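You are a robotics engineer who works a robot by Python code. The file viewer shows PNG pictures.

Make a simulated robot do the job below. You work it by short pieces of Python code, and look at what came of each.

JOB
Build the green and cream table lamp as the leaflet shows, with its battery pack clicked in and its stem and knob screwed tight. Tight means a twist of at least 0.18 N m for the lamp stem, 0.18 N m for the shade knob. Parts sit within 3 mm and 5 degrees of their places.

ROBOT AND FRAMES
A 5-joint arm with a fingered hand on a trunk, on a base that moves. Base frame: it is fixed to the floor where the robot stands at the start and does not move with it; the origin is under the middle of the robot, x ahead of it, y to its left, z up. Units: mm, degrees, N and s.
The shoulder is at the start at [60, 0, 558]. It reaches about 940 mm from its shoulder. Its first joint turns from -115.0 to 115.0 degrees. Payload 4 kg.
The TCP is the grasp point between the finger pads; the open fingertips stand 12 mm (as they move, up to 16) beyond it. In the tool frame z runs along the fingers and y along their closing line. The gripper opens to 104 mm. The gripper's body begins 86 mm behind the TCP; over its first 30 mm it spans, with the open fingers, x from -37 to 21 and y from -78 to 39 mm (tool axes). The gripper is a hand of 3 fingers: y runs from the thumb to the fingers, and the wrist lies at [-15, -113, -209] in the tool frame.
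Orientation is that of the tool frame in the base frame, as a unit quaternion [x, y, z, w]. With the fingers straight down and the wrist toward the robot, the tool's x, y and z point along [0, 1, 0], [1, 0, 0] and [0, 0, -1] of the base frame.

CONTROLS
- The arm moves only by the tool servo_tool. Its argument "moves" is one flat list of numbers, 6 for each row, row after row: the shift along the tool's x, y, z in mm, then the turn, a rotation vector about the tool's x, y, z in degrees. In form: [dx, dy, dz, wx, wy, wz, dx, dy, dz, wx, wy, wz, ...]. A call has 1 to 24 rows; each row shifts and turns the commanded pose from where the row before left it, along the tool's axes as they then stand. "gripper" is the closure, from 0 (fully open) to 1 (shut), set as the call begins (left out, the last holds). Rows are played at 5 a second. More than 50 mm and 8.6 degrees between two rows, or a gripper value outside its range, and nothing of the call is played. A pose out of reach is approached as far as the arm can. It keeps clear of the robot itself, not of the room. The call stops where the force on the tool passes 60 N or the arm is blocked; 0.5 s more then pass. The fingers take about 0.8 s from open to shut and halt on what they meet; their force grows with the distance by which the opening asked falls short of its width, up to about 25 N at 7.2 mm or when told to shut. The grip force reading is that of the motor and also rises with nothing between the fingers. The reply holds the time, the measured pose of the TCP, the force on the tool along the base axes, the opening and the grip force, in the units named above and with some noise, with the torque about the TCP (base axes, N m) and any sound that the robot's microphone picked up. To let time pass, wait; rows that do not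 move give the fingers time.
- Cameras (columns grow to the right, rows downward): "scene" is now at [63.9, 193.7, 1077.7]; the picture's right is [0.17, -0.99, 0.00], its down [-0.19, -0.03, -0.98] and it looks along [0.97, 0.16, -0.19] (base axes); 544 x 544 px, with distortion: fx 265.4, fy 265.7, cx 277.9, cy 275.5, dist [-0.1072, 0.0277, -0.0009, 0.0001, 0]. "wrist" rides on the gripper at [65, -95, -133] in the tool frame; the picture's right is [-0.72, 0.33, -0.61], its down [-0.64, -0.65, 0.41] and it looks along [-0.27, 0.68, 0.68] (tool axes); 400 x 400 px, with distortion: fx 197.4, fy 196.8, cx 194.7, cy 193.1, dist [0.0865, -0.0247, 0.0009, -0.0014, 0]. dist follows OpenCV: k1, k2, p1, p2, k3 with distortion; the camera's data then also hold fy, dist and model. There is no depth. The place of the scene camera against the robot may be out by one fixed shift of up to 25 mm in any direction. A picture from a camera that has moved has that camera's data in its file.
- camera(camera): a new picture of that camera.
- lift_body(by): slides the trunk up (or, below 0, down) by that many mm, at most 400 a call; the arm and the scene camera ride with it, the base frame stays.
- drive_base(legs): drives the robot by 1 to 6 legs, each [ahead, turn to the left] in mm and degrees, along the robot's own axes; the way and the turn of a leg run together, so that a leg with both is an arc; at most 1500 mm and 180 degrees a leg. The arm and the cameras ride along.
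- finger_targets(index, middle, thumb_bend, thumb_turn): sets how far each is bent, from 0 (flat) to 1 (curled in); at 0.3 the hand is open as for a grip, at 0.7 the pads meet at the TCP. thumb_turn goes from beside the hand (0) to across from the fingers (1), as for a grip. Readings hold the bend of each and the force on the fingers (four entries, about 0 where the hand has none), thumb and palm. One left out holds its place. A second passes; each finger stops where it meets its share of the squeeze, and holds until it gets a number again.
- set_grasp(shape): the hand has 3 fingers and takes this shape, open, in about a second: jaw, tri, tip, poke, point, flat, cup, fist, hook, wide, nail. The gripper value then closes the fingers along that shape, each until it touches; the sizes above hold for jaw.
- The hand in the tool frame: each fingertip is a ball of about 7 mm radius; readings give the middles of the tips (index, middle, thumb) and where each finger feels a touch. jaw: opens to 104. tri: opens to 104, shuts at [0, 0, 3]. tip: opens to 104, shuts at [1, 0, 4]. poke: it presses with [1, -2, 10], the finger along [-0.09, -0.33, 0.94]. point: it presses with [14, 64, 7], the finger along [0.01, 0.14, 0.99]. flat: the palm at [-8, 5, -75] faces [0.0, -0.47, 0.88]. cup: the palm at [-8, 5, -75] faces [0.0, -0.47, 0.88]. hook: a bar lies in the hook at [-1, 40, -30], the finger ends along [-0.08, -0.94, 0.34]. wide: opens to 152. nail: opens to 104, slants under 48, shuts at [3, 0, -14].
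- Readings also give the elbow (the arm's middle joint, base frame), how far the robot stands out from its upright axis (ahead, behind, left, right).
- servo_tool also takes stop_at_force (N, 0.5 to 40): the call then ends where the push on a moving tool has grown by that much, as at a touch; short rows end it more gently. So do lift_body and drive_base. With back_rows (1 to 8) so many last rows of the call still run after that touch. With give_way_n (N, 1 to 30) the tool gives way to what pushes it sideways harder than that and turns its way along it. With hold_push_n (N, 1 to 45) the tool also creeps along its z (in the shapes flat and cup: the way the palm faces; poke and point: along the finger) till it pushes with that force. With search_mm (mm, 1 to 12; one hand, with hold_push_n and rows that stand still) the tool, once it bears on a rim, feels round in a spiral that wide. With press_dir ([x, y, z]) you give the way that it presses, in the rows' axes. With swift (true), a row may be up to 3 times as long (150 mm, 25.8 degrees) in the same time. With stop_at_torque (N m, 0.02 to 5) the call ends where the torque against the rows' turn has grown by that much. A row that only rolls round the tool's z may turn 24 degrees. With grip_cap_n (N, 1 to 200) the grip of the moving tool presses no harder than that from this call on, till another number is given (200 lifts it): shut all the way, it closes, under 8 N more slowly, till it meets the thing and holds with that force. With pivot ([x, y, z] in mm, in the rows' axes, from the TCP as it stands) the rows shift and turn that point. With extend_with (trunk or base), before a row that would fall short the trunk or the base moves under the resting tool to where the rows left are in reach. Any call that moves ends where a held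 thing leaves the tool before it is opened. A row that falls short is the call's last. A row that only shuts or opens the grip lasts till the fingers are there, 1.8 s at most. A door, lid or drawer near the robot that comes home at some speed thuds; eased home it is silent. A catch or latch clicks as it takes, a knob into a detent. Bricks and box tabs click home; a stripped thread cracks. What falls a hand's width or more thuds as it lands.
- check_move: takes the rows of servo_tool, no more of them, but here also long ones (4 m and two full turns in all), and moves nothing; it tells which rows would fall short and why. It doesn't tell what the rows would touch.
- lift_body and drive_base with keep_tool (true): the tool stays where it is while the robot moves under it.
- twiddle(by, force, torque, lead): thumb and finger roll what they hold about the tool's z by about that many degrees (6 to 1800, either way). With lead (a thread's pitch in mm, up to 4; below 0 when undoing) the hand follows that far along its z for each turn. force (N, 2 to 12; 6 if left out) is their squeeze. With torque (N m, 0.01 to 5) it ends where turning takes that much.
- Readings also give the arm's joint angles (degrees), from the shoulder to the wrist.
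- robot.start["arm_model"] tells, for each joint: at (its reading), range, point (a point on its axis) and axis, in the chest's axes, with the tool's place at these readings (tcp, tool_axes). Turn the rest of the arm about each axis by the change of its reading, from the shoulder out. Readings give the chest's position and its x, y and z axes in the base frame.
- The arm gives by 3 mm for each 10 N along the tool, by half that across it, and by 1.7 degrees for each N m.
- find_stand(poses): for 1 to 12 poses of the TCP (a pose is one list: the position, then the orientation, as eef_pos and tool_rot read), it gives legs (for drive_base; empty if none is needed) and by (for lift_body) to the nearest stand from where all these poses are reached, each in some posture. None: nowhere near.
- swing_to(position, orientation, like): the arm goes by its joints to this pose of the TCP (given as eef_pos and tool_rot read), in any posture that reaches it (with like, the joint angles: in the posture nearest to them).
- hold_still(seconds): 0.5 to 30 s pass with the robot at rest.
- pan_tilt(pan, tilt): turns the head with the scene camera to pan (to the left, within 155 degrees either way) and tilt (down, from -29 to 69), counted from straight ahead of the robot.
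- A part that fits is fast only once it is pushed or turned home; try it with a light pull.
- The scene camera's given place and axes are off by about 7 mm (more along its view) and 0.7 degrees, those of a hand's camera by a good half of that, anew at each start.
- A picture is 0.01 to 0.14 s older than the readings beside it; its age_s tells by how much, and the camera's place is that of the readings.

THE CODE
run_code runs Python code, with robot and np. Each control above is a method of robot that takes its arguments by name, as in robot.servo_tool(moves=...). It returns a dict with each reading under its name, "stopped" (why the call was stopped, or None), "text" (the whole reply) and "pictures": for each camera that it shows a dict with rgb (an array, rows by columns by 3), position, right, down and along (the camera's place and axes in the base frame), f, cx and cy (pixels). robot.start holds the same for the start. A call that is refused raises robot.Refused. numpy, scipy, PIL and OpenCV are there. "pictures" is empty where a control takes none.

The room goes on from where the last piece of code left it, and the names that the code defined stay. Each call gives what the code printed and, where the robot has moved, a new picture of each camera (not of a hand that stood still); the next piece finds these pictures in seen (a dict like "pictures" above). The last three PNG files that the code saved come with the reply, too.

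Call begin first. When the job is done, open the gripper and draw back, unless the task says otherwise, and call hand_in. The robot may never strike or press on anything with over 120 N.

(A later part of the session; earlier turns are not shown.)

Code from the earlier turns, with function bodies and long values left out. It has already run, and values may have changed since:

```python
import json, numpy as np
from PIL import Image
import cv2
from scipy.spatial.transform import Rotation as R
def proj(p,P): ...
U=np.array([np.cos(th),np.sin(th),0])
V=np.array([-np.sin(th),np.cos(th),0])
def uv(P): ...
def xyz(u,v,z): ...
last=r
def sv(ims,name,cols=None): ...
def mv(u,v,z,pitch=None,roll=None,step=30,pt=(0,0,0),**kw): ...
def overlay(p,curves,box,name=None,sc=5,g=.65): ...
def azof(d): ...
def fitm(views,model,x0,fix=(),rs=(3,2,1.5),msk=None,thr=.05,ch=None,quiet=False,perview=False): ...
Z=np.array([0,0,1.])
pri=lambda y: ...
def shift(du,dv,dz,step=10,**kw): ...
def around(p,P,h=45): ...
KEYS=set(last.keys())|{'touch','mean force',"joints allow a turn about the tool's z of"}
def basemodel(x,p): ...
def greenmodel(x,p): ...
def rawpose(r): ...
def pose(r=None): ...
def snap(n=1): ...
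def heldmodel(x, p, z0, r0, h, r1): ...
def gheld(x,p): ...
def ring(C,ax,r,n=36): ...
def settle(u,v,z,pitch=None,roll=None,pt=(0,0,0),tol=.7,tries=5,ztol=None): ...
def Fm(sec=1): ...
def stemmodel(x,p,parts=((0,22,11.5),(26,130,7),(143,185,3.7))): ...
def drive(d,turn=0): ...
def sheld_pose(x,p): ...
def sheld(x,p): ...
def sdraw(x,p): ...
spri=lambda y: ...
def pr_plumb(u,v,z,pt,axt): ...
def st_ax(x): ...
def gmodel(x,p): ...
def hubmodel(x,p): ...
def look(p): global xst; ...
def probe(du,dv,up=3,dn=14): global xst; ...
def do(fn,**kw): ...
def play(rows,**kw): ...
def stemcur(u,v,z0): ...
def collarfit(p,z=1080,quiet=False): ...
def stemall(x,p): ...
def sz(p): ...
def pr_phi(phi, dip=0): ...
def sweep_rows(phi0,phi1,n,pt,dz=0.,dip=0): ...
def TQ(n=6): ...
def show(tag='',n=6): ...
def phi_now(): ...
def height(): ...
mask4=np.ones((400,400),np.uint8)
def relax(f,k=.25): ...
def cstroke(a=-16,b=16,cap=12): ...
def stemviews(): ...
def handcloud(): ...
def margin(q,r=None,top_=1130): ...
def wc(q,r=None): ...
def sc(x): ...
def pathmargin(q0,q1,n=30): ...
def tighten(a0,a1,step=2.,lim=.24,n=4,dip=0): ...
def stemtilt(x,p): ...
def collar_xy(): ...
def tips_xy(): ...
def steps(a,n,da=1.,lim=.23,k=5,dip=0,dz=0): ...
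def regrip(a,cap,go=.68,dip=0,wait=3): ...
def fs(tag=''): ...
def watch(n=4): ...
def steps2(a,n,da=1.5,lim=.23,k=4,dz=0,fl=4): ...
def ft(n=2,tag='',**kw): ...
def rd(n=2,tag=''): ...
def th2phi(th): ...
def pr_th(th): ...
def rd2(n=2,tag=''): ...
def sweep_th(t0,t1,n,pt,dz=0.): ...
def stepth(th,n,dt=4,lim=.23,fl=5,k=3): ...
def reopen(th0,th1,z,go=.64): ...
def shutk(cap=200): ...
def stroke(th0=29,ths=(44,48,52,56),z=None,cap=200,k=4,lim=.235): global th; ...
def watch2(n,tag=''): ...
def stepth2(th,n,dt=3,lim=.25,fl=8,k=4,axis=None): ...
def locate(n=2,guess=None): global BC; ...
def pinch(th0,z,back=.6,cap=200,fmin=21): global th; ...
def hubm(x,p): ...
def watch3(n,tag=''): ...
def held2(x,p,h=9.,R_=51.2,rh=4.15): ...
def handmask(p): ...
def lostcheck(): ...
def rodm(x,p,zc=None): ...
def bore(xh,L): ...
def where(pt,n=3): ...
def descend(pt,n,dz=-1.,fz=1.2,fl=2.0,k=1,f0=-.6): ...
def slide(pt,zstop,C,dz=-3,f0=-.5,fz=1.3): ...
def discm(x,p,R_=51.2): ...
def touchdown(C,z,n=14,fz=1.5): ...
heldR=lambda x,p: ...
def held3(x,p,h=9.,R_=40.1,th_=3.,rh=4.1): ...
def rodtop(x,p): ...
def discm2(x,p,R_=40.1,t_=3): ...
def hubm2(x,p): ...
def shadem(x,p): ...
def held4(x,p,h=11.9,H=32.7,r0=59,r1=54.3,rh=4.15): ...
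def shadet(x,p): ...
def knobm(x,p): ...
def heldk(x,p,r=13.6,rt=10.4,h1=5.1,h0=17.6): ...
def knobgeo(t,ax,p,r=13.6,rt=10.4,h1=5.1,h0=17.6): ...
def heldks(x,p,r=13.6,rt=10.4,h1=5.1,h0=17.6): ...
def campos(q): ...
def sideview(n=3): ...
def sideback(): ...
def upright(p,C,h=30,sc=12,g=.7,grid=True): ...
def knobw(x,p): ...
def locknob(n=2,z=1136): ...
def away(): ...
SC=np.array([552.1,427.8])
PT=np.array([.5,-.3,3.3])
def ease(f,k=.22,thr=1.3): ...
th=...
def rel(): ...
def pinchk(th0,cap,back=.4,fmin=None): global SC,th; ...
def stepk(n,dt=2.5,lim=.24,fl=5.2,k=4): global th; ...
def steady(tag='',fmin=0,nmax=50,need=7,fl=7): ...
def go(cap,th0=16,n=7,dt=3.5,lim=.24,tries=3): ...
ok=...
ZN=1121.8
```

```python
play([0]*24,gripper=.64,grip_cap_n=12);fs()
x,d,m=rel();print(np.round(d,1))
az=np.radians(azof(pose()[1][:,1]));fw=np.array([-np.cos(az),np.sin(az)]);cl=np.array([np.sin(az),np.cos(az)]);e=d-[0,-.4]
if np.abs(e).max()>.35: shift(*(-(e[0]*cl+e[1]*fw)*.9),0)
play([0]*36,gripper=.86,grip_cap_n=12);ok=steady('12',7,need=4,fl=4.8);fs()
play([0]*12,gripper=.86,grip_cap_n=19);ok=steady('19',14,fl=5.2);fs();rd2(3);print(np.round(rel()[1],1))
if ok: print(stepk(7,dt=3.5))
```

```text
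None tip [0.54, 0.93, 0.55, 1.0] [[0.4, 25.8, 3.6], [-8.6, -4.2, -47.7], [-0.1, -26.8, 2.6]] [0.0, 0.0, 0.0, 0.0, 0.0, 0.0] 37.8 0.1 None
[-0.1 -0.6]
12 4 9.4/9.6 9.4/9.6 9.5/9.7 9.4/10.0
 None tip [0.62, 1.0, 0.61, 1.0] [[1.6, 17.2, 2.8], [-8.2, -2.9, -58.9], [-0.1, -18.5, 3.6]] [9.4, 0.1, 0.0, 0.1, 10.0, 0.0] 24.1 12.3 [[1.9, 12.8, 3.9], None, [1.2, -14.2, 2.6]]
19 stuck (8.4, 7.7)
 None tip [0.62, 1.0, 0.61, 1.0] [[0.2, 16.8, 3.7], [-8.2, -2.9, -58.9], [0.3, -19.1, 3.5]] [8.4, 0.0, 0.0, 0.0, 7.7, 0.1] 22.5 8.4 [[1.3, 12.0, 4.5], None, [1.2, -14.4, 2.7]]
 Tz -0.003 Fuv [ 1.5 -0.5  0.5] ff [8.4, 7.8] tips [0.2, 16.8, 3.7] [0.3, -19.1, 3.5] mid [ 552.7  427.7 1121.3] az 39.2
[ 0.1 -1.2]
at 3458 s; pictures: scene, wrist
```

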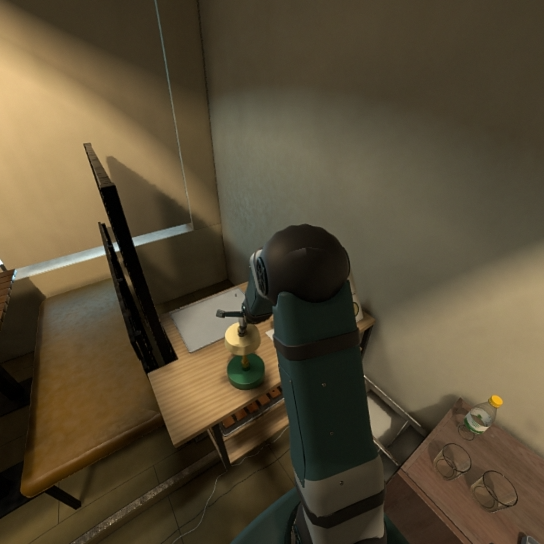

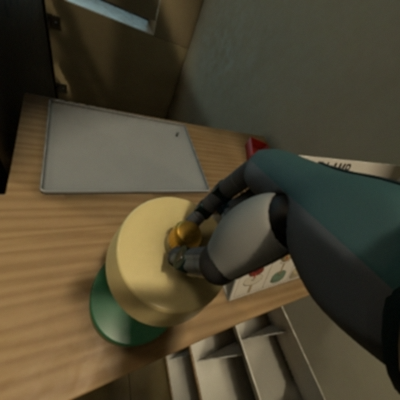

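```python
def go(cap,th0=16,n=7,dt=3.5,lim=.24,tries=1,back=0):
    for t in range(tries):
        if pinchk(th0,cap,back=back):
            b=stepk(n,dt=dt,lim=lim);print('best',b);return b
    return None
ZN=1121.3
b=go(19,th0=26,n=6,back=-.2);fs()
```

```text
axis [552.7 429.9] rel [-0.1  0.2] z 1121.5
12 4 10.8/11.6 10.9/11.6 10.8/11.5 10.8/11.6
 Tz -0.012 Fuv [-1.  -0.4  0. ] ff [10.7, 11.6] tips [0.2, 17.0, 3.5] [0.3, -18.6, 3.1] mid [ 551.9  428.8 1121.6] az 49.3
    [-0.3  0.4] [[-0.6, 11.9, 4.4], None, [-0.6, -14.2, 2.7]]
19 7 17.0/18.7 17.0/18.7 16.8/18.7 16.9/18.8 17.0/18.8 17.1/18.6 16.9/18.7
 Tz -0.02 Fuv [-1.7 -0.8 -0.3] ff [17.0, 18.7] tips [0.4, 16.7, 3.6] [-0.6, -18.3, 2.7] mid [ 552.7  428.4 1121.7] az 47.4
    [-0.5  0.2] [[1.0, 13.6, 3.8], None, [0.2, -13.7, 3.4]]
29.5 33.2 Tz 0.057 Fuv [-0.3 -1.6 -0. ] ff [17.6, 18.8] tips [1.0, 17.7, 3.4] [0.3, -18.2, 3.2] mid [ 551.8  429.2 1121.6] az 51.4
      about the axis 0.058 axis [551.7 429.3] rel [-0.6  0.4]
33.0 35.8 Tz 0.095 Fuv [ 0.8 -1.2 -0.2] ff [19.0, 19.1] tips [1.0, 17.7, 3.4] [0.1, -18.3, 3.0] mid [ 551.   429.1 1121.8] az 53.8
      about the axis 0.096 axis [552.2 429.4] rel [-1.   0.3]
36.5 38.3 Tz 0.106 Fuv [-0.6 -2.2  0.3] ff [17.4, 19.4] tips [1.0, 17.7, 3.4] [0.3, -18.8, 2.2] mid [ 552.1  428.5 1121.7] az 55.8
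      about the axis 0.107 axis [552.9 428.9] rel [-0.7  0.4]
40.0 40.5 Tz 0.11 Fuv [-1.7 -2.7  0.1] ff [16.4, 19.2] tips [1.0, 17.7, 3.4] [0.3, -18.8, 2.2] mid [ 552.4  428.9 1121.5] az 58.2
      about the axis 0.112 axis [552.9 429.3] rel [-0.5  0.4]
43.5 42.4 Tz 0.123 Fuv [-1.4 -2.6 -0.2] ff [16.3, 19.3] tips [1.0, 17.7, 3.4] [0.3, -18.8, 2.2] mid [ 552.1  429.1 1121.6] az 60.1
      about the axis 0.126 axis [552.8 429.2] rel [-0.5  0.8]
47.0 44.1 Tz 0.109 Fuv [-2.9 -1.1 -0. ] ff [16.5, 19.0] tips [-0.2, 16.4, 2.8] [0.6, -19.2, 3.7] mid [ 552.   429.  1121.7] az 66.1
      about the axis 0.112 axis [552.8 428.4] rel [0.3 0.9]
best 0.12587283998511511
 None tip [0.63, 1.0, 0.62, 1.0] [[-0.2, 16.4, 2.8], [-9.0, -2.8, -58.1], [0.6, -19.2, 3.7]] [16.4, 0.0, 0.0, 0.0, 19.0, 0.1] 20.4 19.2 [[-0.2, 11.8, 3.0], None, [1.4, -14.2, 2.9]]
at 3500 s; pictures: scene, wrist
```

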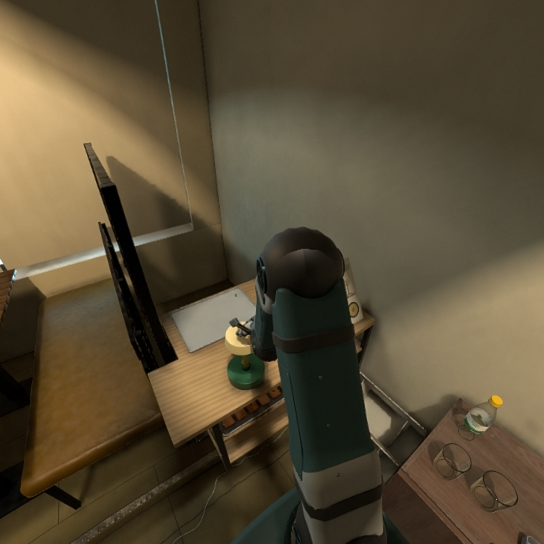

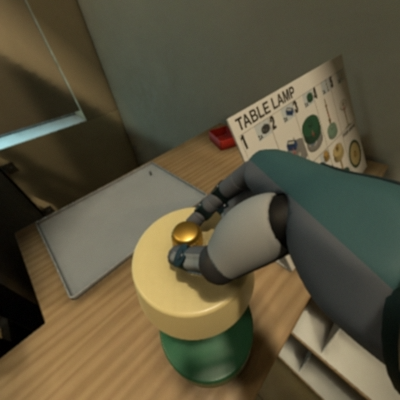

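```python
ang_log=[]
for i in range(3):
    b=go(20,th0=20,n=6,dt=4,back=-.2,tries=2,lim=.235);ang_log.append(b)
    if b is None or b>.22: break
print(ang_log)
```

```text
axis [552.3 429.4] rel [-0.1  0. ] z 1121.3
12 5 7.4/8.9 7.5/9.0 7.7/9.4 7.8/9.3 7.7/9.4
 Tz 0.048 Fuv [-1.3 -0.8  0.1] ff [7.8, 9.4] tips [-0.6, 17.7, 3.1] [0.1, -18.9, 3.3] mid [ 551.8  428.1 1120.2] az 44.6
    [-0.6  0.3] [[0.8, 12.6, 3.2], None, [0.6, -14.0, 3.4]]
20 7 17.3/18.3 17.3/18.2 17.4/18.2 17.5/18.0 17.4/18.1 17.5/18.1 17.4/18.2
 Tz 0.062 Fuv [-0.6 -0.3 -0.1] ff [17.2, 18.1] tips [-0.6, 17.7, 3.1] [0.1, -18.9, 3.3] mid [ 551.8  428.6 1120.5] az 44.6
    [-0.4  0.7] [[-1.2, 13.4, 2.6], None, [0.1, -14.6, 3.2]]
24 28.3 Tz 0.058 Fuv [-2.8  0.8  0.1] ff [17.1, 18.7] tips [-0.6, 17.7, 3.1] [0.1, -18.9, 3.3] mid [ 551.3  428.8 1120.7] az 48.6
      about the axis 0.058 axis [551.9 429.1] rel [-0.7  0.9]
28 31.9 Tz 0.067 Fuv [-3.7  1.5 -0. ] ff [18.3, 18.8] tips [0.0, 16.9, 2.7] [-0.1, -18.6, 1.6] mid [ 550.6  428.9 1121.2] az 50.3
      about the axis 0.067 axis [552.1 428.8] rel [-1.   1.8]
32 35.1 Tz 0.104 Fuv [-4.   2.2 -0. ] ff [18.2, 18.3] tips [1.2, 16.9, 4.9] [-0.1, -18.6, 1.6] mid [ 550.5  430.1 1120.8] az 49.9
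      about the axis 0.105 axis [552.7 429.1] rel [-0.9  2.1]
36 37.9 Tz 0.071 Fuv [-2.9  0.7  0.2] ff [16.8, 19.1] tips [0.5, 17.1, 4.5] [1.5, -18.6, 1.1] mid [ 551.9  428.3 1121. ] az 55.7
      about the axis 0.07 axis [553.  429.2] rel [-0.7  0.2]
40 40.5 Tz 0.024 Fuv [-0.8  0.4  0.1] ff [8.2, 8.6] tips [1.2, 16.6, 3.6] [0.0, -18.5, 2.9] mid [ 551.2  428.8 1120.9] az 58.1
      about the axis 0.024 axis [552.5 428.7] rel [-0.6  0.9]
best 0.10496229115406859
axis [552.6 428.9] rel [-0.1 -0. ] z 1121.2
12 4 11.7/11.0 11.6/11.0 11.6/11.0 11.6/11.1
 Tz 0.056 Fuv [0.4 0.3 0. ] ff [11.5, 11.1] tips [0.7, 16.6, 4.4] [0.1, -18.9, 2.4] mid [ 551.4  428.3 1121.1] az 41.0
    [-0.2  0.1] [[-0.6, 13.1, 3.3], None, [1.5, -14.7, 2.8]]
20 12 20.6/18.4 20.5/18.2 20.2/18.0 20.7/19.2 20.6/19.5 20.5/19.4 20.5/19.5 20.6/19.5 20.5/19.6 20.5/19.5
 Tz 0.039 Fuv [-0.5  2.  -0.2] ff [19.6, 18.4] tips [0.6, 16.0, 4.8] [1.6, -19.2, 2.9] mid [ 551.5  429.2 1120.8] az 43.6
    [0.  0.2] [[1.2, 12.2, 3.2], None, [2.0, -14.2, 3.2]]
24 28.3 Tz 0.074 Fuv [ 0.9  1.8 -0.1] ff [21.4, 20.0] tips [0.6, 16.0, 4.8] [0.5, -18.1, 3.5] mid [ 551.4  429.4 1120.5] az 46.1
      about the axis 0.072 axis [552.6 429.6] rel [-0.3  0.7]
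28 31.9 Tz 0.161 Fuv [-0.6  0.9 -0. ] ff [19.9, 19.7] tips [2.3, 15.9, 3.8] [0.9, -18.7, 3.3] mid [ 550.9  429.9 1121.6] az 48.6
      about the axis 0.16 axis [552.9 429.7] rel [-0.2  0.6]
32 35.1 Tz 0.173 Fuv [ 1.2  0.5 -0.1] ff [20.5, 19.0] tips [2.3, 15.9, 3.8] [2.5, -19.0, 3.5] mid [ 550.3  429.8 1121.3] az 54.4
      about the axis 0.172 axis [552.7 428.7] rel [-0.2  0.5]
36 37.9 Tz 0.019 Fuv [-3.1  3.1  0.2] ff [18.4, 19.1] tips [1.6, 15.0, 4.4] [4.8, -18.2, 2.7] mid [ 550.5  431.  1123.7] az 60.3
      about the axis 0.024 axis [553.8 427.5] rel [0.6 2.4]
best 0.17214469614187516
axis [553.  428.5] rel [0.7 0.5] z 1120.7
12 4 10.9/11.2 10.9/11.4 10.8/11.2 10.9/11.3
 Tz -0.011 Fuv [-0.8 -0.   0.1] ff [11.0, 11.7] tips [-0.2, 17.3, 4.2] [0.2, -19.2, 2.5] mid [ 552.6  427.8 1120.4] az 43.0
    [-0.1 -0.1] [[0.7, 11.6, 4.7], None, [-0.7, -13.6, 3.2]]
20 ABORT 5.52362200010102 [(15.7, 20.0), (23.6, 17.5), (7.0, 5.1), (0.1, 0.0)]
axis [554.6 429.3] rel [ 0.3 -0.3] z 1120.9
12 4 11.6/9.8 11.6/9.8 11.6/9.9 11.7/9.9
 Tz 0.013 Fuv [0.7 1.7 0. ] ff [11.5, 9.9] tips [0.2, 15.9, 4.3] [0.7, -19.9, 2.9] mid [ 552.5  429.1 1120.3] az 43.4
    [0.6 0.7] [[0.4, 11.5, 4.2], None, [0.1, -14.1, 3.2]]
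20 11 20.0/18.5 20.0/18.4 19.9/18.5 20.0/18.2 19.9/18.2 19.9/18.0 19.9/18.1 19.9/18.0 19.8/18.0 19.8/17.9
 Tz 0.149 Fuv [ 4.6 -1.5 -0.1] ff [20.3, 19.2] tips [3.2, 15.6, 3.8] [2.3, -18.6, 2.7] mid [ 552.1  429.  1121.3] az 41.3
    [ 0.3 -0.2] [[1.4, 12.1, 3.9], None, [2.9, -13.4, 3.3]]
24 28.3 Tz 0.085 Fuv [-0.5 -2.8  0. ] ff [19.8, 18.3] tips [0.1, 12.8, 3.9] [4.8, -20.8, 2.9] mid [ 547.3  429.3 1120.7] az 53.9
      about the axis 0.098 axis [555.4 427.5] rel [-0.6  5.3]
best 0.09839209714814594
[np.float64(0.10496229115406859), np.float64(0.17214469614187516), np.float64(0.09839209714814594)]
at 3627 s; pictures: scene, wrist
```

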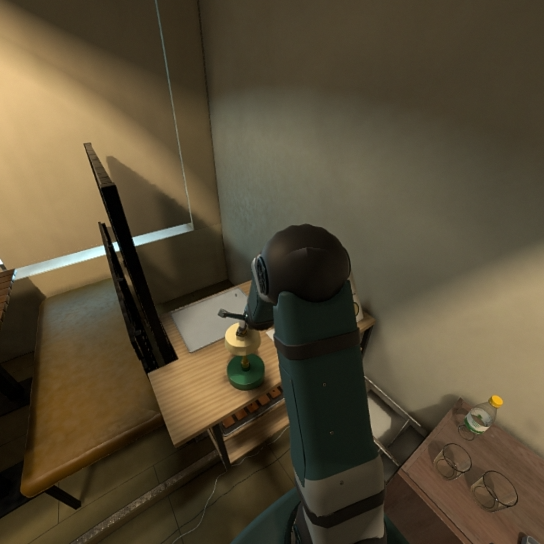

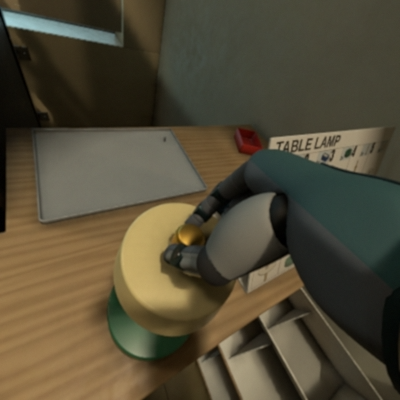

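```python
play([0]*24,gripper=.6,grip_cap_n=12);rd2(2);x,d,m=rel();print(x,d,locate(2));SC=x
def pinchk(th0,cap,back=0,fmin=None,g=.83):
    global th,SC
    play([0]*18,gripper=.64,grip_cap_n=12)
    if abs(th-th0)>.1: play(sweep_th(th,th0,max(2,int(abs(th-th0)/4)),PT),stop_at_force=2.5)
    th=th0;az=np.radians(azof(pose()[1][:,1]));fw=np.array([-np.cos(az),np.sin(az)]);cl=np.array([np.sin(az),np.cos(az)])
    SC=rel()[0];settle(*(SC-fw*back),ZN,*pr_th(th),pt=PT,tol=.4,tries=4)
    for i in range(5):
        x,d,m=rel();e=d-[-.2,-back]
        if np.abs(e).max()<.3 and abs(m[2]-ZN)<.8: break
        shift(*(-(e[0]*cl+e[1]*fw)*.9),(ZN-m[2])*.6)
    SC=x;print('axis',np.round(x,1),'rel',np.round(d,1),'z',round(m[2],1))
    play([0]*42,gripper=g,grip_cap_n=12)
    if not steady('12',7,need=4,fl=4.8): return False
    play([0]*12,gripper=g,grip_cap_n=cap)
    if not steady(str(cap),fmin or min(cap,25)*.8,fl=5.2): return False
    tz,f,ff=rd2(2);d=rel()[1];print('   ',np.round(d,1))
    return abs(d[1])<2.2 and np.hypot(*f[:2])<4
def stepk2(n=14,lim=.235,fl=5.2):
    global th
    hist=[]
    for i in range(n):
        dt=3. if (not hist or hist[-1]<.12) else 1.5
        r=play(sweep_th(th,th+dt,1,PT));th+=dt;ts=[r['torque'][2]]
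        for j in range(1 if dt>2 else 3): r=do('hold_still',seconds=.5);ts.append(r['torque'][2])
        f=uv(np.array(r['mean force']));t=np.mean(ts);hist.append(t);ff=[r['finger forces'][k] for k in(0,4)]
        print(th,ts,round(t,3),np.round(f,1),ff,r['fingertips'][0][0],r['fingertips'][2][0])
        if t>lim or np.hypot(*f[:2])>fl or min(ff)<10 or t<max(hist)-.08 or th>54: break
    if hist[-1]>.17: rd2(8,'hold');print(np.round(rel()[1],1))
    play([0]*18,gripper=.62,grip_cap_n=12)
    return max(hist)
res=[]
for i in range(3):
    if pinchk(26,22.5):
        b=stepk2();res.append(b);print('best',b)
        if b>.225: break
play([0]*18,gripper=.62,grip_cap_n=12);print(res,rel()[0])
```

```text
Tz -0.01 Fuv [ 0.   0.1 -0.2] ff [0.0, 0.0] tips [0.1, 28.5, 3.8] [0.1, -28.8, 3.1] mid [ 552.3  430.  1120. ] az 47.0
weak fit [11, 12]
weak fit [11, 10]
[550.13945604 427.84911789] [2.94776893 0.69431525] [551.78797912 432.28347509]
axis [550.3 427.6] rel [-0.7 -0.1] z 1121.8
12 4 9.4/10.3 9.5/10.3 9.5/10.2 9.5/10.2
22.5 ABORT 5.330459642469869 [(8.2, 0.0)]
axis [551.2 428.9] rel [0.  0.1] z 1121.6
12 9 9.3/8.9 8.9/8.1 9.4/9.0 7.0/6.3 10.4/9.9 9.1/8.7 9.1/8.5 9.4/8.8 9.3/8.5
22.5 stuck (11.1, 10.6)
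axis [551.3 428.8] rel [0.1 0.1] z 1121.5
12 4 9.7/11.2 9.7/11.2 9.6/11.2 9.8/11.1
22.5 stuck (12.1, 14.1)
[] [551.34749362 428.8837743 ]
at 3707 s; pictures: scene, wrist
```

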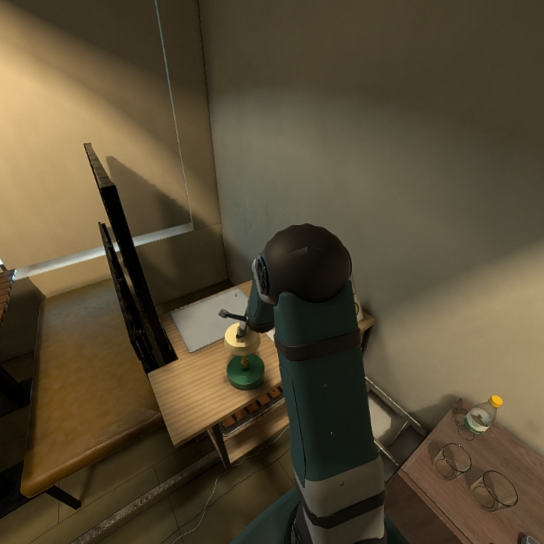

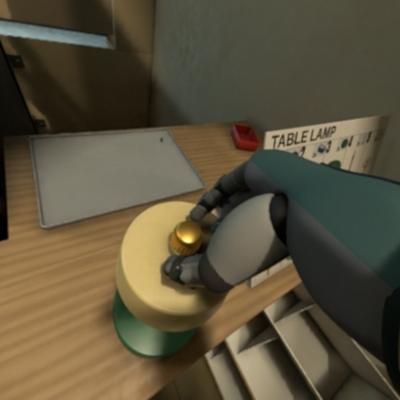

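```python
res=[]
for i in range(3):
    if pinchk(27,22,g=1):
        b=stepk2();res.append(b);print('best',b)
        if b>.225: break
play([0]*18,gripper=.62,grip_cap_n=12);print(res,rel()[0])
```

```text
axis [551.3 428.7] rel [-0.6 -0.2] z 1121.4
12 4 11.6/11.2 11.6/11.1 11.6/11.2 11.6/11.1
22 10 20.0/20.9 20.0/20.8 20.4/21.2 20.7/21.4 20.8/21.1 20.8/21.2 20.9/21.1 20.8/21.0 21.0/21.0 21.0/21.1
 Tz 0.074 Fuv [ 2.4 -2.8 -0.1] ff [21.1, 21.2] tips [4.3, 15.9, 3.7] [3.2, -18.2, 2.9] mid [ 549.   429.1 1122.4] az 48.0
    [0.1 4.4]
axis [551.1 428.4] rel [ 0.3 -0.4] z 1121.7
12 4 12.6/11.0 12.6/10.9 12.6/11.1 12.6/11.0
22 12 21.5/19.5 23.1/21.5 23.1/21.4 23.0/21.4 22.7/21.2 22.7/21.3 22.7/21.2 22.6/21.3 22.7/21.2 22.8/21.2
 Tz -0.056 Fuv [ 0.1  2.7 -0.2] ff [22.5, 21.3] tips [0.6, 16.1, 3.6] [-1.0, -19.3, 3.3] mid [ 550.5  427.5 1120.7] az 47.8
    [0.2 0.6]
30.0 [-0.05, -0.03] -0.04 [0.3 2.3 0.6] [22.4, 20.5] 0.6 -2.0
33.0 [0.05, 0.02] 0.035 [0.8 2.  2.3] [22.7, 21.0] 0.6 -1.6
36.0 [0.08, 0.04] 0.06 [2.  1.9 1.6] [24.1, 21.2] 0.6 -1.6
39.0 [0.1, -0.03] 0.035 [ 1.9 -1.   0.7] [21.4, 21.7] 3.6 -0.3
42.0 [0.05, 0.08] 0.065 [ 0.5 -3.  -0.1] [21.4, 22.6] 1.8 -0.3
45.0 [0.12, 0.15] 0.135 [ 2.9 -2.1  0.1] [23.1, 21.4] 1.1 -0.2
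46.5 [0.22, 0.22, 0.17, 0.14] 0.188 [ 2.4  0.2 -0.1] [22.7, 20.8] 0.1 0.8
48.0 [0.15, 0.17, 0.18, 0.17] 0.168 [ 1.7 -0.7  0.2] [21.9, 20.6] 0.1 0.8
49.5 [0.09, 0.05, 0.05, 0.06] 0.062 [ 0.7 -2.2  0.2] [20.6, 21.0] 4.2 0.8
best 0.1875
axis [550.5 428.9] rel [0.2 0. ] z 1121.8
12 4 10.9/10.4 10.9/10.3 10.9/10.3 10.8/10.2
22 7 20.4/20.3 20.2/20.2 20.4/20.3 20.3/20.1 20.2/20.1 20.4/20.0 20.2/20.1
 Tz -0.085 Fuv [ 0.6 -0.6  0.1] ff [20.4, 20.0] tips [1.0, 16.1, 4.0] [0.3, -19.1, 3.4] mid [ 551.   427.7 1120.8] az 49.1
    [ 0.2 -0.6]
30.0 [-0.05, -0.03] -0.04 [ 0.4 -1.1  0.5] [21.4, 21.2] 0.8 -0.2
33.0 [0.06, 0.08] 0.07 [ 1.  -0.6  0.2] [21.4, 20.8] -0.5 -0.2
36.0 [0.14, 0.1] 0.12 [1.7 0.8 2.8] [22.1, 20.9] -0.2 -0.7
37.5 [0.12, 0.14, 0.18, 0.12] 0.14 [0.7 0.1 2.1] [21.8, 21.0] -0.2 -0.7
39.0 [0.1, 0.15, 0.1, 0.13] 0.12 [ 2.6 -0.4  2.7] [22.3, 20.0] -0.6 -0.3
40.5 [0.14, 0.12, 0.11, 0.14] 0.128 [0.8 0.  0.3] [21.5, 20.4] -0.3 -0.3
42.0 [0.15, 0.18, 0.15, 0.1] 0.145 [ 1.2 -0.4  1.2] [21.3, 20.5] -0.3 -0.3
43.5 [0.14, 0.12, 0.14, 0.11] 0.128 [ 3.3 -0.4  0.7] [22.2, 19.6] -0.1 -0.3
45.0 [0.15, 0.09, 0.05, 0.13] 0.105 [ 2.9 -0.5  0.4] [22.1, 19.9] -0.1 -0.3
48.0 [0.09, 0.12] 0.105 [ 3.1 -0.4  0.4] [22.5, 19.8] -0.1 -0.3
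51.0 [0.11, 0.15] 0.13 [3.5 0.2 0.2] [23.1, 20.1] -0.1 0.4
52.5 [0.17, 0.1, 0.14, 0.12] 0.132 [ 2.2 -0.6  1.2] [22.4, 20.7] 1.4 0.4
54.0 [0.18, 0.17, 0.09, 0.13] 0.142 [ 1.5 -0.4 -0.4] [22.0, 21.0] 1.4 0.4
55.5 [0.1, 0.11, 0.11, 0.15] 0.118 [ 1.8  0.  -0.1] [21.5, 19.8] 1.4 0.5
best 0.145
[np.float64(0.1875), np.float64(0.145)] [551.0206335  428.21435445]
at 3815 s; pictures: scene, wrist
```

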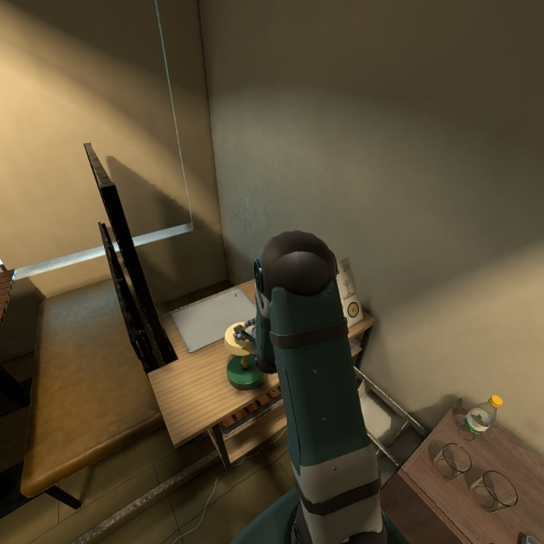

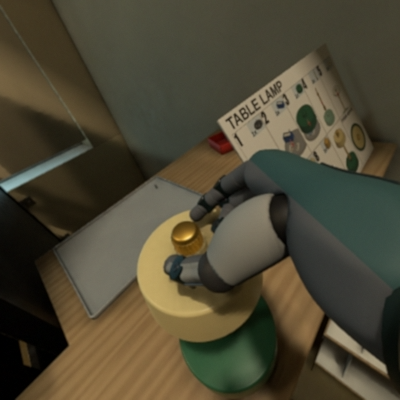

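```python
def rd3(n=4,tag=''):
    f,t=TQ(n);p,Rm=pose();y=Rm[:,1].copy();y[2]=0;y/=np.linalg.norm(y);x=np.cross(y,Z)*-1
    T=xyz(*t)+np.cross(-(Rm@PT)/1000,xyz(*f));F_=xyz(*f);ff=[last['finger forces'][i] for i in(0,4)]
    print(tag,'yaw',round(T[2],3),'spin',round(T@y,3),'dip',round(T@x,3),'F fw,cl,up',np.round([F_@x,F_@y,F_[2]],1),ff,last['fingertips'][0],last['fingertips'][2])
    return T[2],T@y,T@x,F_,ff
ZN=1122.3
ok=pinchk(22,12,g=1);rd3(5,'start')
if ok:
    for i in range(6):
        play(sweep_th(th,th+3,1,PT));th+=3;rd3(5,str(th))
    for i in range(6):
        shift(0,0,-1);o=rd3(3,'down');print('    z',round(where(PT,1)[0][2],1))
        if np.hypot(*o[3][:2])>4.5: break
play([0]*18,gripper=.62)
```

```text
axis [550.8 427.9] rel [-0.1 -0.2] z 1122.0
12 7 12.0/9.9 11.9/10.0 11.9/10.0 12.2/10.4 12.1/10.5 12.0/10.5 12.0/10.4
12 7 11.9/10.0 12.1/10.1 12.1/10.1 12.0/10.1 12.1/10.1 12.0/10.1 12.1/10.1
 Tz 0.088 Fuv [2.5 0.6 0. ] ff [11.9, 10.1] tips [1.4, 16.8, 4.5] [1.3, -20.6, 2.5] mid [ 549.   428.3 1122.1] az 44.1
    [ 0.3 -0.2]
start yaw 0.041 spin 0.01 dip -0.006 F fw,cl,up [-1.2  2.   0. ] [12.1, 10.5] [1.4, 16.8, 4.5] [-0.5, -19.3, 3.2]
25 yaw 0.047 spin 0.008 dip -0.006 F fw,cl,up [-0.5  0.6  0. ] [11.7, 11.0] [1.4, 16.8, 4.5] [-0.4, -20.1, 2.6]
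28 yaw 0.069 spin 0.0 dip -0.032 F fw,cl,up [-0.7  1.4 -0.3] [11.9, 10.4] [1.4, 16.8, 4.5] [-0.4, -20.1, 2.6]
31 yaw 0.056 spin -0.001 dip -0.056 F fw,cl,up [-0.2  1.8  0.9] [11.1, 9.6] [1.4, 16.8, 4.5] [2.3, -18.1, 2.7]
34 yaw 0.05 spin 0.006 dip -0.038 F fw,cl,up [-0.7  1.   0.1] [10.9, 9.9] [1.4, 16.8, 4.5] [1.4, -18.8, 3.5]
37 yaw 0.067 spin -0.014 dip -0.02 F fw,cl,up [0.3 1.3 0. ] [11.0, 9.8] [1.4, 16.8, 4.5] [1.4, -18.8, 3.5]
40 yaw 0.076 spin -0.028 dip -0.024 F fw,cl,up [-0.9  1.8  0.8] [11.9, 10.2] [1.4, 16.8, 4.5] [1.4, -18.8, 3.5]
down yaw 0.068 spin 0.005 dip -0.044 F fw,cl,up [-1.   1.8  2.5] [12.3, 10.3] [1.4, 16.8, 4.5] [1.4, -18.8, 3.5]
    z 1121.3
down yaw 0.055 spin -0.01 dip -0.046 F fw,cl,up [-0.7  2.1  3. ] [12.3, 10.4] [1.4, 16.8, 4.5] [1.4, -18.8, 3.5]
    z 1121.1
down yaw 0.054 spin -0.019 dip -0.024 F fw,cl,up [-0.9  1.8  4.4] [12.4, 10.6] [1.4, 16.8, 4.5] [1.4, -18.8, 3.5]
    z 1120.9
down yaw 0.061 spin -0.001 dip -0.044 F fw,cl,up [-1.   1.9  4.9] [12.3, 10.6] [1.4, 16.8, 4.5] [1.4, -18.8, 3.5]
    z 1120.8
down yaw 0.05 spin 0.005 dip -0.066 F fw,cl,up [-1.   1.5  6.5] [12.1, 10.6] [1.4, 16.8, 4.5] [0.9, -19.5, 1.5]
    z 1120.1
down yaw 0.004 spin -0.003 dip -0.039 F fw,cl,up [-2.   1.8  8.1] [12.4, 10.2] [1.4, 16.8, 4.5] [0.9, -19.5, 1.5]
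    z 1120.0
at 3871 s; pictures: scene, wrist
```

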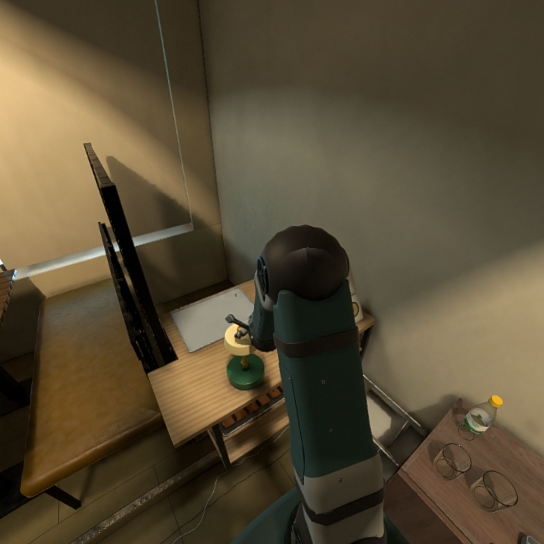

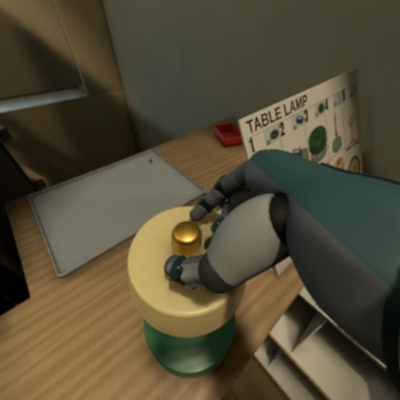

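```python
shift(0,0,10,step=5,stop_at_force=3);mv(*SC,1200,*pr_th(th),pt=PT,stop_at_force=3);mv(*SC,1210,143,0)
q0=np.array(last['joint angles']);p0,R0=pose()
r=robot.check_move(moves=[0,0,0,0,0,20]);print(r['text'][:500])
for a in (10,10,10):
    r=do('servo_tool',moves=[0,0,0,0,0,a]);p1,R1=pose();print(r['stopped'],np.round(uv(p1-p0),1),np.round(np.degrees(R.from_matrix(R0.T@R1).as_rotvec()),1),r['joint angles'])
for a in (-10,-10,-10):
    r=do('servo_tool',moves=[0,0,0,0,0,a]);p1,R1=pose();print(r['stopped'],np.round(uv(p1-p0),1),np.round(np.degrees(R.from_matrix(R0.T@R1).as_rotvec()),1),r['joint angles'])
```

```text
would fall short: row 1 (row 1: the arm can't take that pose from this posture; short by 1.0 mm and 17.0 degrees; no clear posture reaches the last pose from here; with extend_with the robot looks for a place from which the rows are in reach)
fingertips at the last pose, as now bent (base frame): [[715.0, 115.0, 1205.0], [690.0, 95.0, 1256.0], [665.0, 93.0, 1206.0]]
   >> servo_tool {'out of reach, approached as far as the arm can': "row 1 (row 1: the arm can't take that pose from this posture; short by 1.0 mm and 7.0 degrees)"}
None [ 2.7 -0.6 -0.3] [0.1 1.4 2.3] [16.9, 17.9, 0.0, 109.6, 0.0, 15.7, 2.1]
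   >> servo_tool {'out of reach, approached as far as the arm can': "row 1 (row 1: the arm can't take that pose from this posture; short by 2.0 mm and 8.0 degrees)"}
None [ 5.3 -0.8  0. ] [0.2 2.7 4.3] [17.3, 17.9, 0.0, 109.6, 0.0, 15.8, 4.1]
   >> servo_tool {'out of reach, approached as far as the arm can': "row 1 (row 1: the arm can't take that pose from this posture; short by 2.0 mm and 8.0 degrees)"}
None [ 7.3 -1.5 -0.2] [0.1 4.3 6.8] [17.7, 17.9, 0.0, 109.7, 0.0, 15.7, 6.8]
   >> servo_tool {'out of reach, approached as far as the arm can': "row 1 (row 1: the arm can't take that pose from this posture; short by 2.0 mm and 8.0 degrees)"}
None [ 4.9 -0.8 -0.5] [0.1 2.7 4.4] [17.3, 17.9, 0.0, 109.6, 0.0, 15.7, 4.3]
   >> servo_tool {'out of reach, approached as far as the arm can': "row 1 (row 1: the arm can't take that pose from this posture; short by 3.0 mm and 8.0 degrees)"}
None [ 2.5 -0.7  0.1] [0.2 1.2 2. ] [16.9, 17.9, 0.0, 109.5, 0.0, 15.9, 1.8]
   >> servo_tool {'out of reach, approached as far as the arm can': "row 1 (row 1: the arm can't take that pose from this posture; short by 2.0 mm and 8.0 degrees)"}
None [-0.2  0.1  0.1] [-0.1  0.1 -0.1] [16.5, 17.9, 0.0, 109.5, 0.0, 15.7, -0.3]
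at 3882 s; pictures: scene, wrist
```

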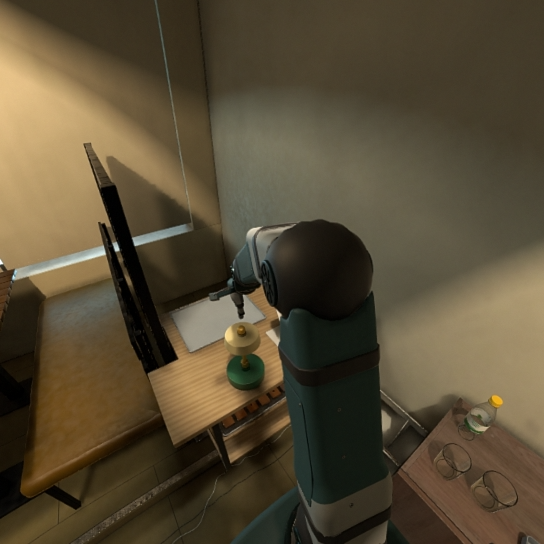

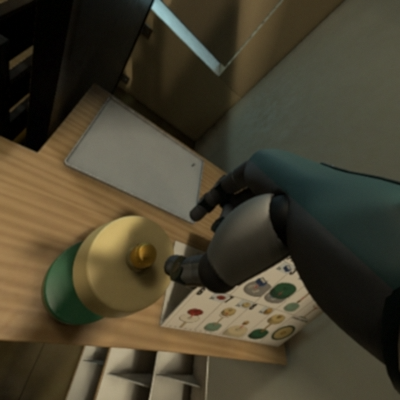

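```python
ZN=1121.3;th=0
mv(*SC,1150,143,0,pt=PT,stop_at_force=3);settle(*SC,1148,143,0,pt=PT,tol=.5);SC=rel()[0]
mv(*SC,ZN,143,0,pt=PT,step=6,stop_at_force=2.5)
def centre(n=5):
    global SC
    az=np.radians(azof(pose()[1][:,1]));fw=np.array([-np.cos(az),np.sin(az)]);cl=np.array([np.sin(az),np.cos(az)])
    for i in range(n):
        x,d,m=rel();e=d-[-.2,0]
        if np.abs(e).max()<.35 and abs(m[2]-ZN)<.8: break
        shift(*(-(e[0]*cl+e[1]*fw)*.9),(ZN-m[2])*.6)
    SC=x;print('axis',np.round(x,1),'rel',np.round(d,1),'z',round(m[2],1))
centre();play([0]*18,gripper=.68,grip_cap_n=200)
t0=last['time'];r=do('twiddle',by=30,force=12,torque=.09,lead=2.);print(r['stopped'],round(r['time']-t0,1),r['joint angles'],r['fingertips'],r['torque']);print(r['text'][-200:])
```

```text
axis [550.  428.4] rel [0.2 0.3] z 1120.7
   >> twiddle {'fingers rolled': 13.0, 'strokes': 1}
the twist at the wrist rose to the torque asked for 5.4 [16.5, 26.6, 0.0, 112.8, 0.0, 3.6, 0.1] [[4.5, 21.9, 3.9], [-8.8, -2.2, -50.7], [-6.0, -22.1, 3.2]] [0.01, -0.04, 0.01]

chest axes: [[0.4956, 0.8686, 0.0], [-0.8686, 0.4956, 0.0], [0.0, 0.0, 1.0]]
head pan, tilt: [-34.9, 35.1]
fingers rolled: 13.0
strokes: 1
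stopped: the twist at the wrist rose to the torque asked for
at 3901 s; pictures: scene, wrist
```

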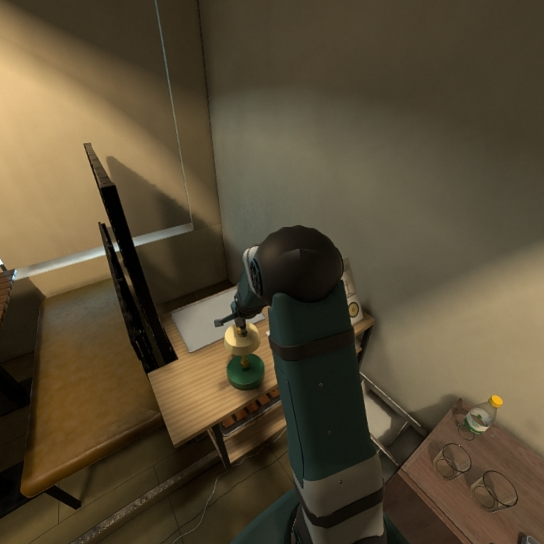

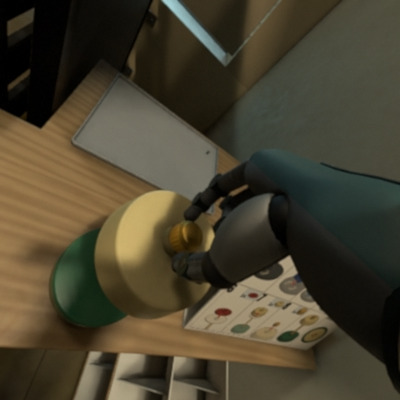

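```python
def tw(tq,by=30,force=12):
    play([0]*18,gripper=.68);centre(3);x0=SC.copy()
    t0=last['time'];r=do('twiddle',by=by,force=force,torque=tq,lead=2.);print(tq,'->',r['stopped'],round(r['time']-t0,1),r['joint angles'],r['fingertips'],r['torque'],r['wrist_force'],r['finger forces'])
    extra=[l for l in r['text'].split('\n') if l.split(':')[0] not in KEYS and l.split(':')[0] not in('stopped',)];print('   ',extra)
    return r
for tq in (.125,.155):
    r=tw(tq)
    if not r['stopped'] or 'rose to the torque' not in r['stopped'] or abs(r['joint angles'][6])>1.5: break
```

```text
axis [550.6 428.2] rel [-0.   0.2] z 1121.3
   >> twiddle {'fingers rolled': 31.0, 'strokes': 3}
0.125 -> None 9.3 [16.5, 26.6, 0.0, 112.8, 0.0, 3.6, 0.1] [[7.0, 21.0, 3.2], [-7.8, -4.4, -50.8], [-6.4, -22.1, 3.1]] [0.0, 0.03, 0.01] [0.4, 0.7, -0.6] [0.0, 0.0, 0.0, 0.0, 0.0, 0.0]
    ['fingers rolled: 31.0', 'strokes: 3']
at 3911 s; pictures: scene, wrist
```

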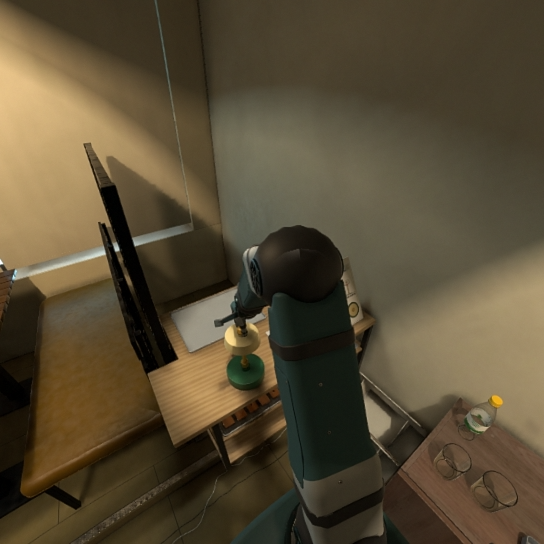

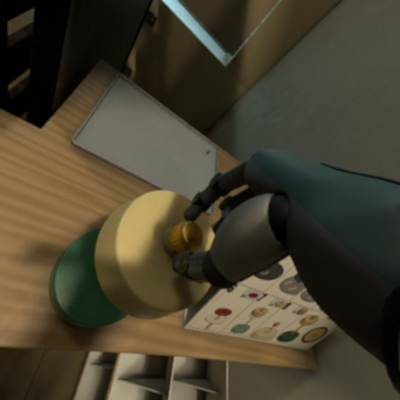

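```python
def strip(p,C,r=13.5,z0=1115,z1=1126,span=75):
    c=uv(p['position']);a0=np.degrees(np.arctan2(c[1]-C[1],c[0]-C[0]));a=np.arange(-span,span,.25)+round(a0/5)*5
    zs=np.arange(z1,z0,-.1);aa,zz=np.meshgrid(np.radians(a),zs)
    P=(C[0]+r*np.cos(aa))[...,None]*U+(C[1]+r*np.sin(aa))[...,None]*V+zz[...,None]*Z
    m=proj(p,P.reshape(-1,3)).reshape(*aa.shape,2).astype(np.float32);return cv2.remap(p['rgb'].astype(np.float32),m[...,0],m[...,1],cv2.INTER_CUBIC),a
def knurl(n=8):
    play([0]*18,gripper=.35);p=snap(n)
    x=fitm([p],shadet,[*SC,1113.6,0,0],fix=(2,3,4),msk=mask4,perview=True,rs=(5,3,2,1.5),thr=.03,quiet=True)[:2]+[.4,.3]
    s,a=strip(p,x);return s,a,p
def showstrips(L,name):
    ims=[]
    for s,a,p in L:
        g=s.mean(2);g=g/(cv2.GaussianBlur(g,(0,0),30)+1);ims.append(np.clip(128+(g-1)*700,0,255).astype(np.uint8))
    Image.fromarray(np.vstack(ims)).resize((1200,220*len(L))).save(name)
KL=[knurl()]
for by in (20,26):
    play([0]*18,gripper=.68);r=do('twiddle',by=by,force=12);print(r['stopped']);KL.append(knurl())
showstrips(KL,'a.png');sv([overlay(k[2],[],(160,210,215,265),sc=8) for k in KL],'b.png')
```

```text
>> twiddle {'fingers rolled': 18.0, 'strokes': 2}
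None
   >> twiddle {'fingers rolled': 29.0, 'strokes': 3}
None
at 3937 s; pictures: scene, wrist, a.png, b.png
```

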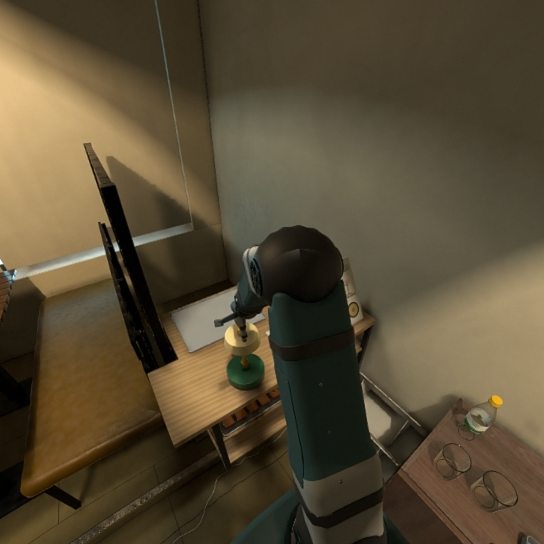

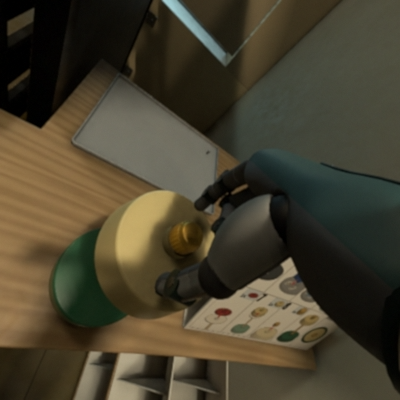

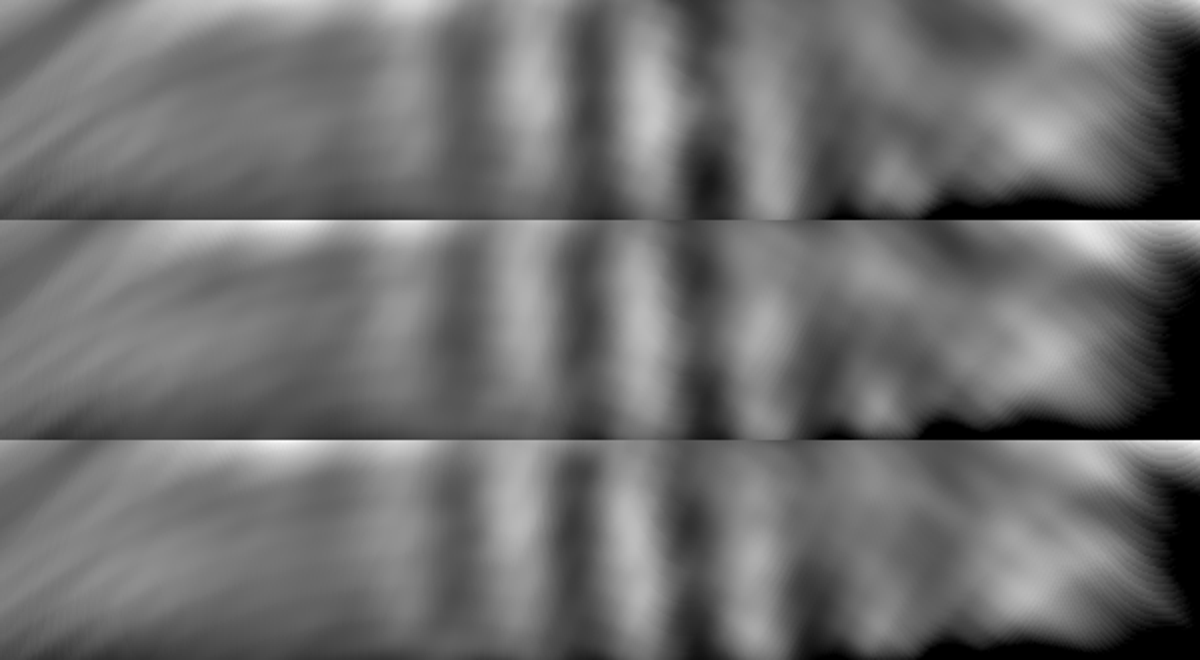

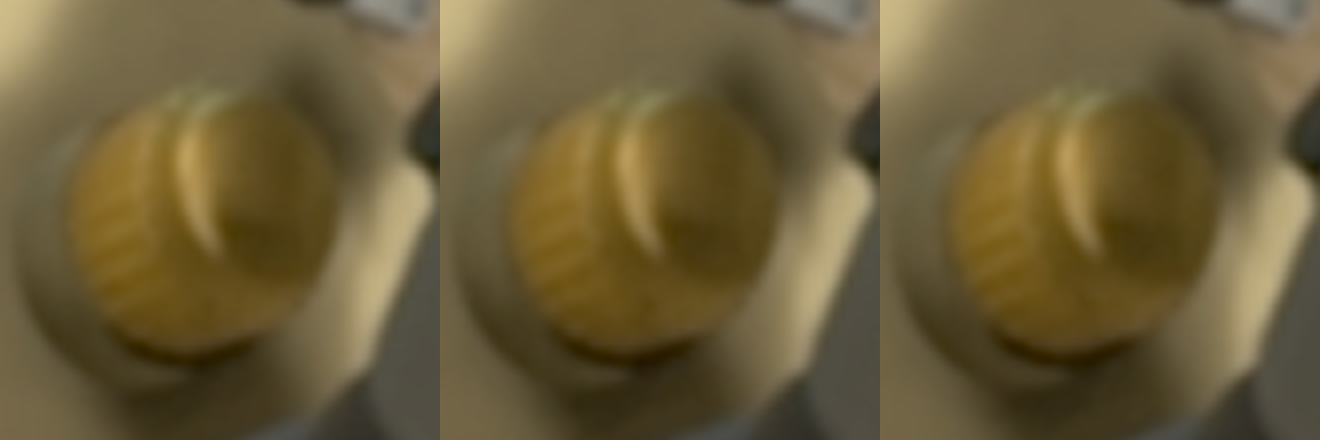

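```python
def pinch12(th0,cap=12):
    global th,SC
    play([0]*18,gripper=.64,grip_cap_n=cap)
    if abs(th-th0)>.1: play(sweep_th(th,th0,max(2,int(abs(th-th0)/4)),PT),stop_at_force=2.5)
    th=th0;centre(5)
    for t in range(2):
        play([0]*42,gripper=1,grip_cap_n=cap)
        if steady(str(cap),cap*.7,need=6,fl=4.8): return True
        play([0]*18,gripper=.64)
    return False
for th0,d1,n in [(24,16,4),(-10,16,4),(36,20,4),(8,16,12)]:
    if not pinch12(th0): continue
    rd3(3,f'start {th0}')
    r=play(sweep_th(th,th+d1,n,PT));th+=d1;print('    first',r['torque']);rd3(5,f'  to {th}')
    r=play(sweep_th(th,th+8,2,PT));th+=8;rd3(5,f'  to {th}')
play([0]*18,gripper=.62)
```

```text
axis [550.6 428.2] rel [-0.  -0.2] z 1121.2
12 11 12.0/11.2 11.9/11.1 12.0/11.2 12.0/11.2 12.2/11.7 12.2/11.8 12.1/11.8 11.9/11.8 12.0/11.8 11.9/11.8
start 24 yaw 0.054 spin -0.014 dip 0.001 F fw,cl,up [ 0.1  0.3 -0.2] [12.0, 11.8] [0.6, 16.9, 3.8] [-0.1, -18.8, 3.5]
    first [-0.04, -0.02, 0.1]
  to 40 yaw 0.014 spin -0.017 dip -0.014 F fw,cl,up [ 2.2 -1.8  0.1] [9.6, 12.4] [-0.3, 15.8, 4.7] [1.2, -19.8, 3.4]
  to 48 yaw 0.031 spin -0.006 dip -0.023 F fw,cl,up [ 2.7 -0.5  0.1] [10.6, 11.6] [0.8, 17.3, 3.9] [-0.3, -19.4, 3.1]
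axis [550.3 426.9] rel [-0.8 -0.1] z 1120.7
12 6 12.8/10.5 12.9/10.5 12.9/10.5 12.8/10.7 12.8/10.5 12.8/10.6
start -10 yaw -0.02 spin 0.015 dip -0.027 F fw,cl,up [-0.4  2.1 -0.1] [12.7, 10.6] [0.6, 16.9, 4.5] [0.1, -19.5, 3.4]
    first [0.0, -0.04, 0.17]
  to 6 yaw 0.134 spin -0.01 dip -0.042 F fw,cl,up [3.1 3.1 0.3] [13.7, 9.9] [0.9, 16.5, 4.9] [2.5, -17.9, 3.3]
  to 14 yaw 0.145 spin -0.002 dip -0.051 F fw,cl,up [3.3 4.5 1.6] [15.6, 8.9] [-0.4, 15.9, 4.1] [0.2, -17.6, 2.7]
axis [554.3 428.9] rel [-0.4  0.5] z 1121.4
12 6 9.7/9.7 9.7/10.0 9.6/10.1 9.7/10.0 9.6/10.0 9.7/10.0
start 36 yaw 0.009 spin 0.01 dip 0.015 F fw,cl,up [-1.  -0.4  0.2] [9.7, 10.1] [1.0, 16.2, 3.9] [0.2, -18.9, 2.6]
    first [0.0, -0.01, 0.06]
  to 56 yaw 0.029 spin -0.006 dip -0.044 F fw,cl,up [ 0.  -0.9  0.3] [3.3, 4.3] [-0.2, 18.3, 3.5] [1.1, -18.9, 2.8]
  to 64 yaw 0.008 spin 0.008 dip -0.01 F fw,cl,up [ 0.8 -1.4  0.2] [3.0, 4.5] [-0.6, 18.0, 4.9] [0.5, -18.6, 3.4]
axis [553.9 428.7] rel [-0.7 -0.5] z 1121.6
12 13 5.0/4.6 5.0/4.6 5.2/4.3 5.7/5.6 10.5/10.1 10.4/10.2 10.5/10.3 10.4/10.3 10.3/10.3 10.5/10.3
start 8 yaw 0.021 spin 0.006 dip -0.001 F fw,cl,up [ 4.1 -0.2  0.2] [10.5, 10.3] [0.2, 17.2, 4.3] [-0.5, -17.9, 2.7]
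    first [-0.02, 0.01, 0.09]
  to 24 yaw 0.11 spin -0.009 dip -0.001 F fw,cl,up [-1.  -1.2  0.3] [10.6, 10.6] [0.6, 17.5, 3.7] [0.1, -17.3, 4.0]
  to 32 yaw 0.045 spin -0.005 dip -0.054 F fw,cl,up [ 4.3 -0.2  0.3] [10.5, 10.5] [0.8, 17.7, 3.9] [3.0, -18.4, 3.2]
at 4036 s; pictures: scene, wrist
```

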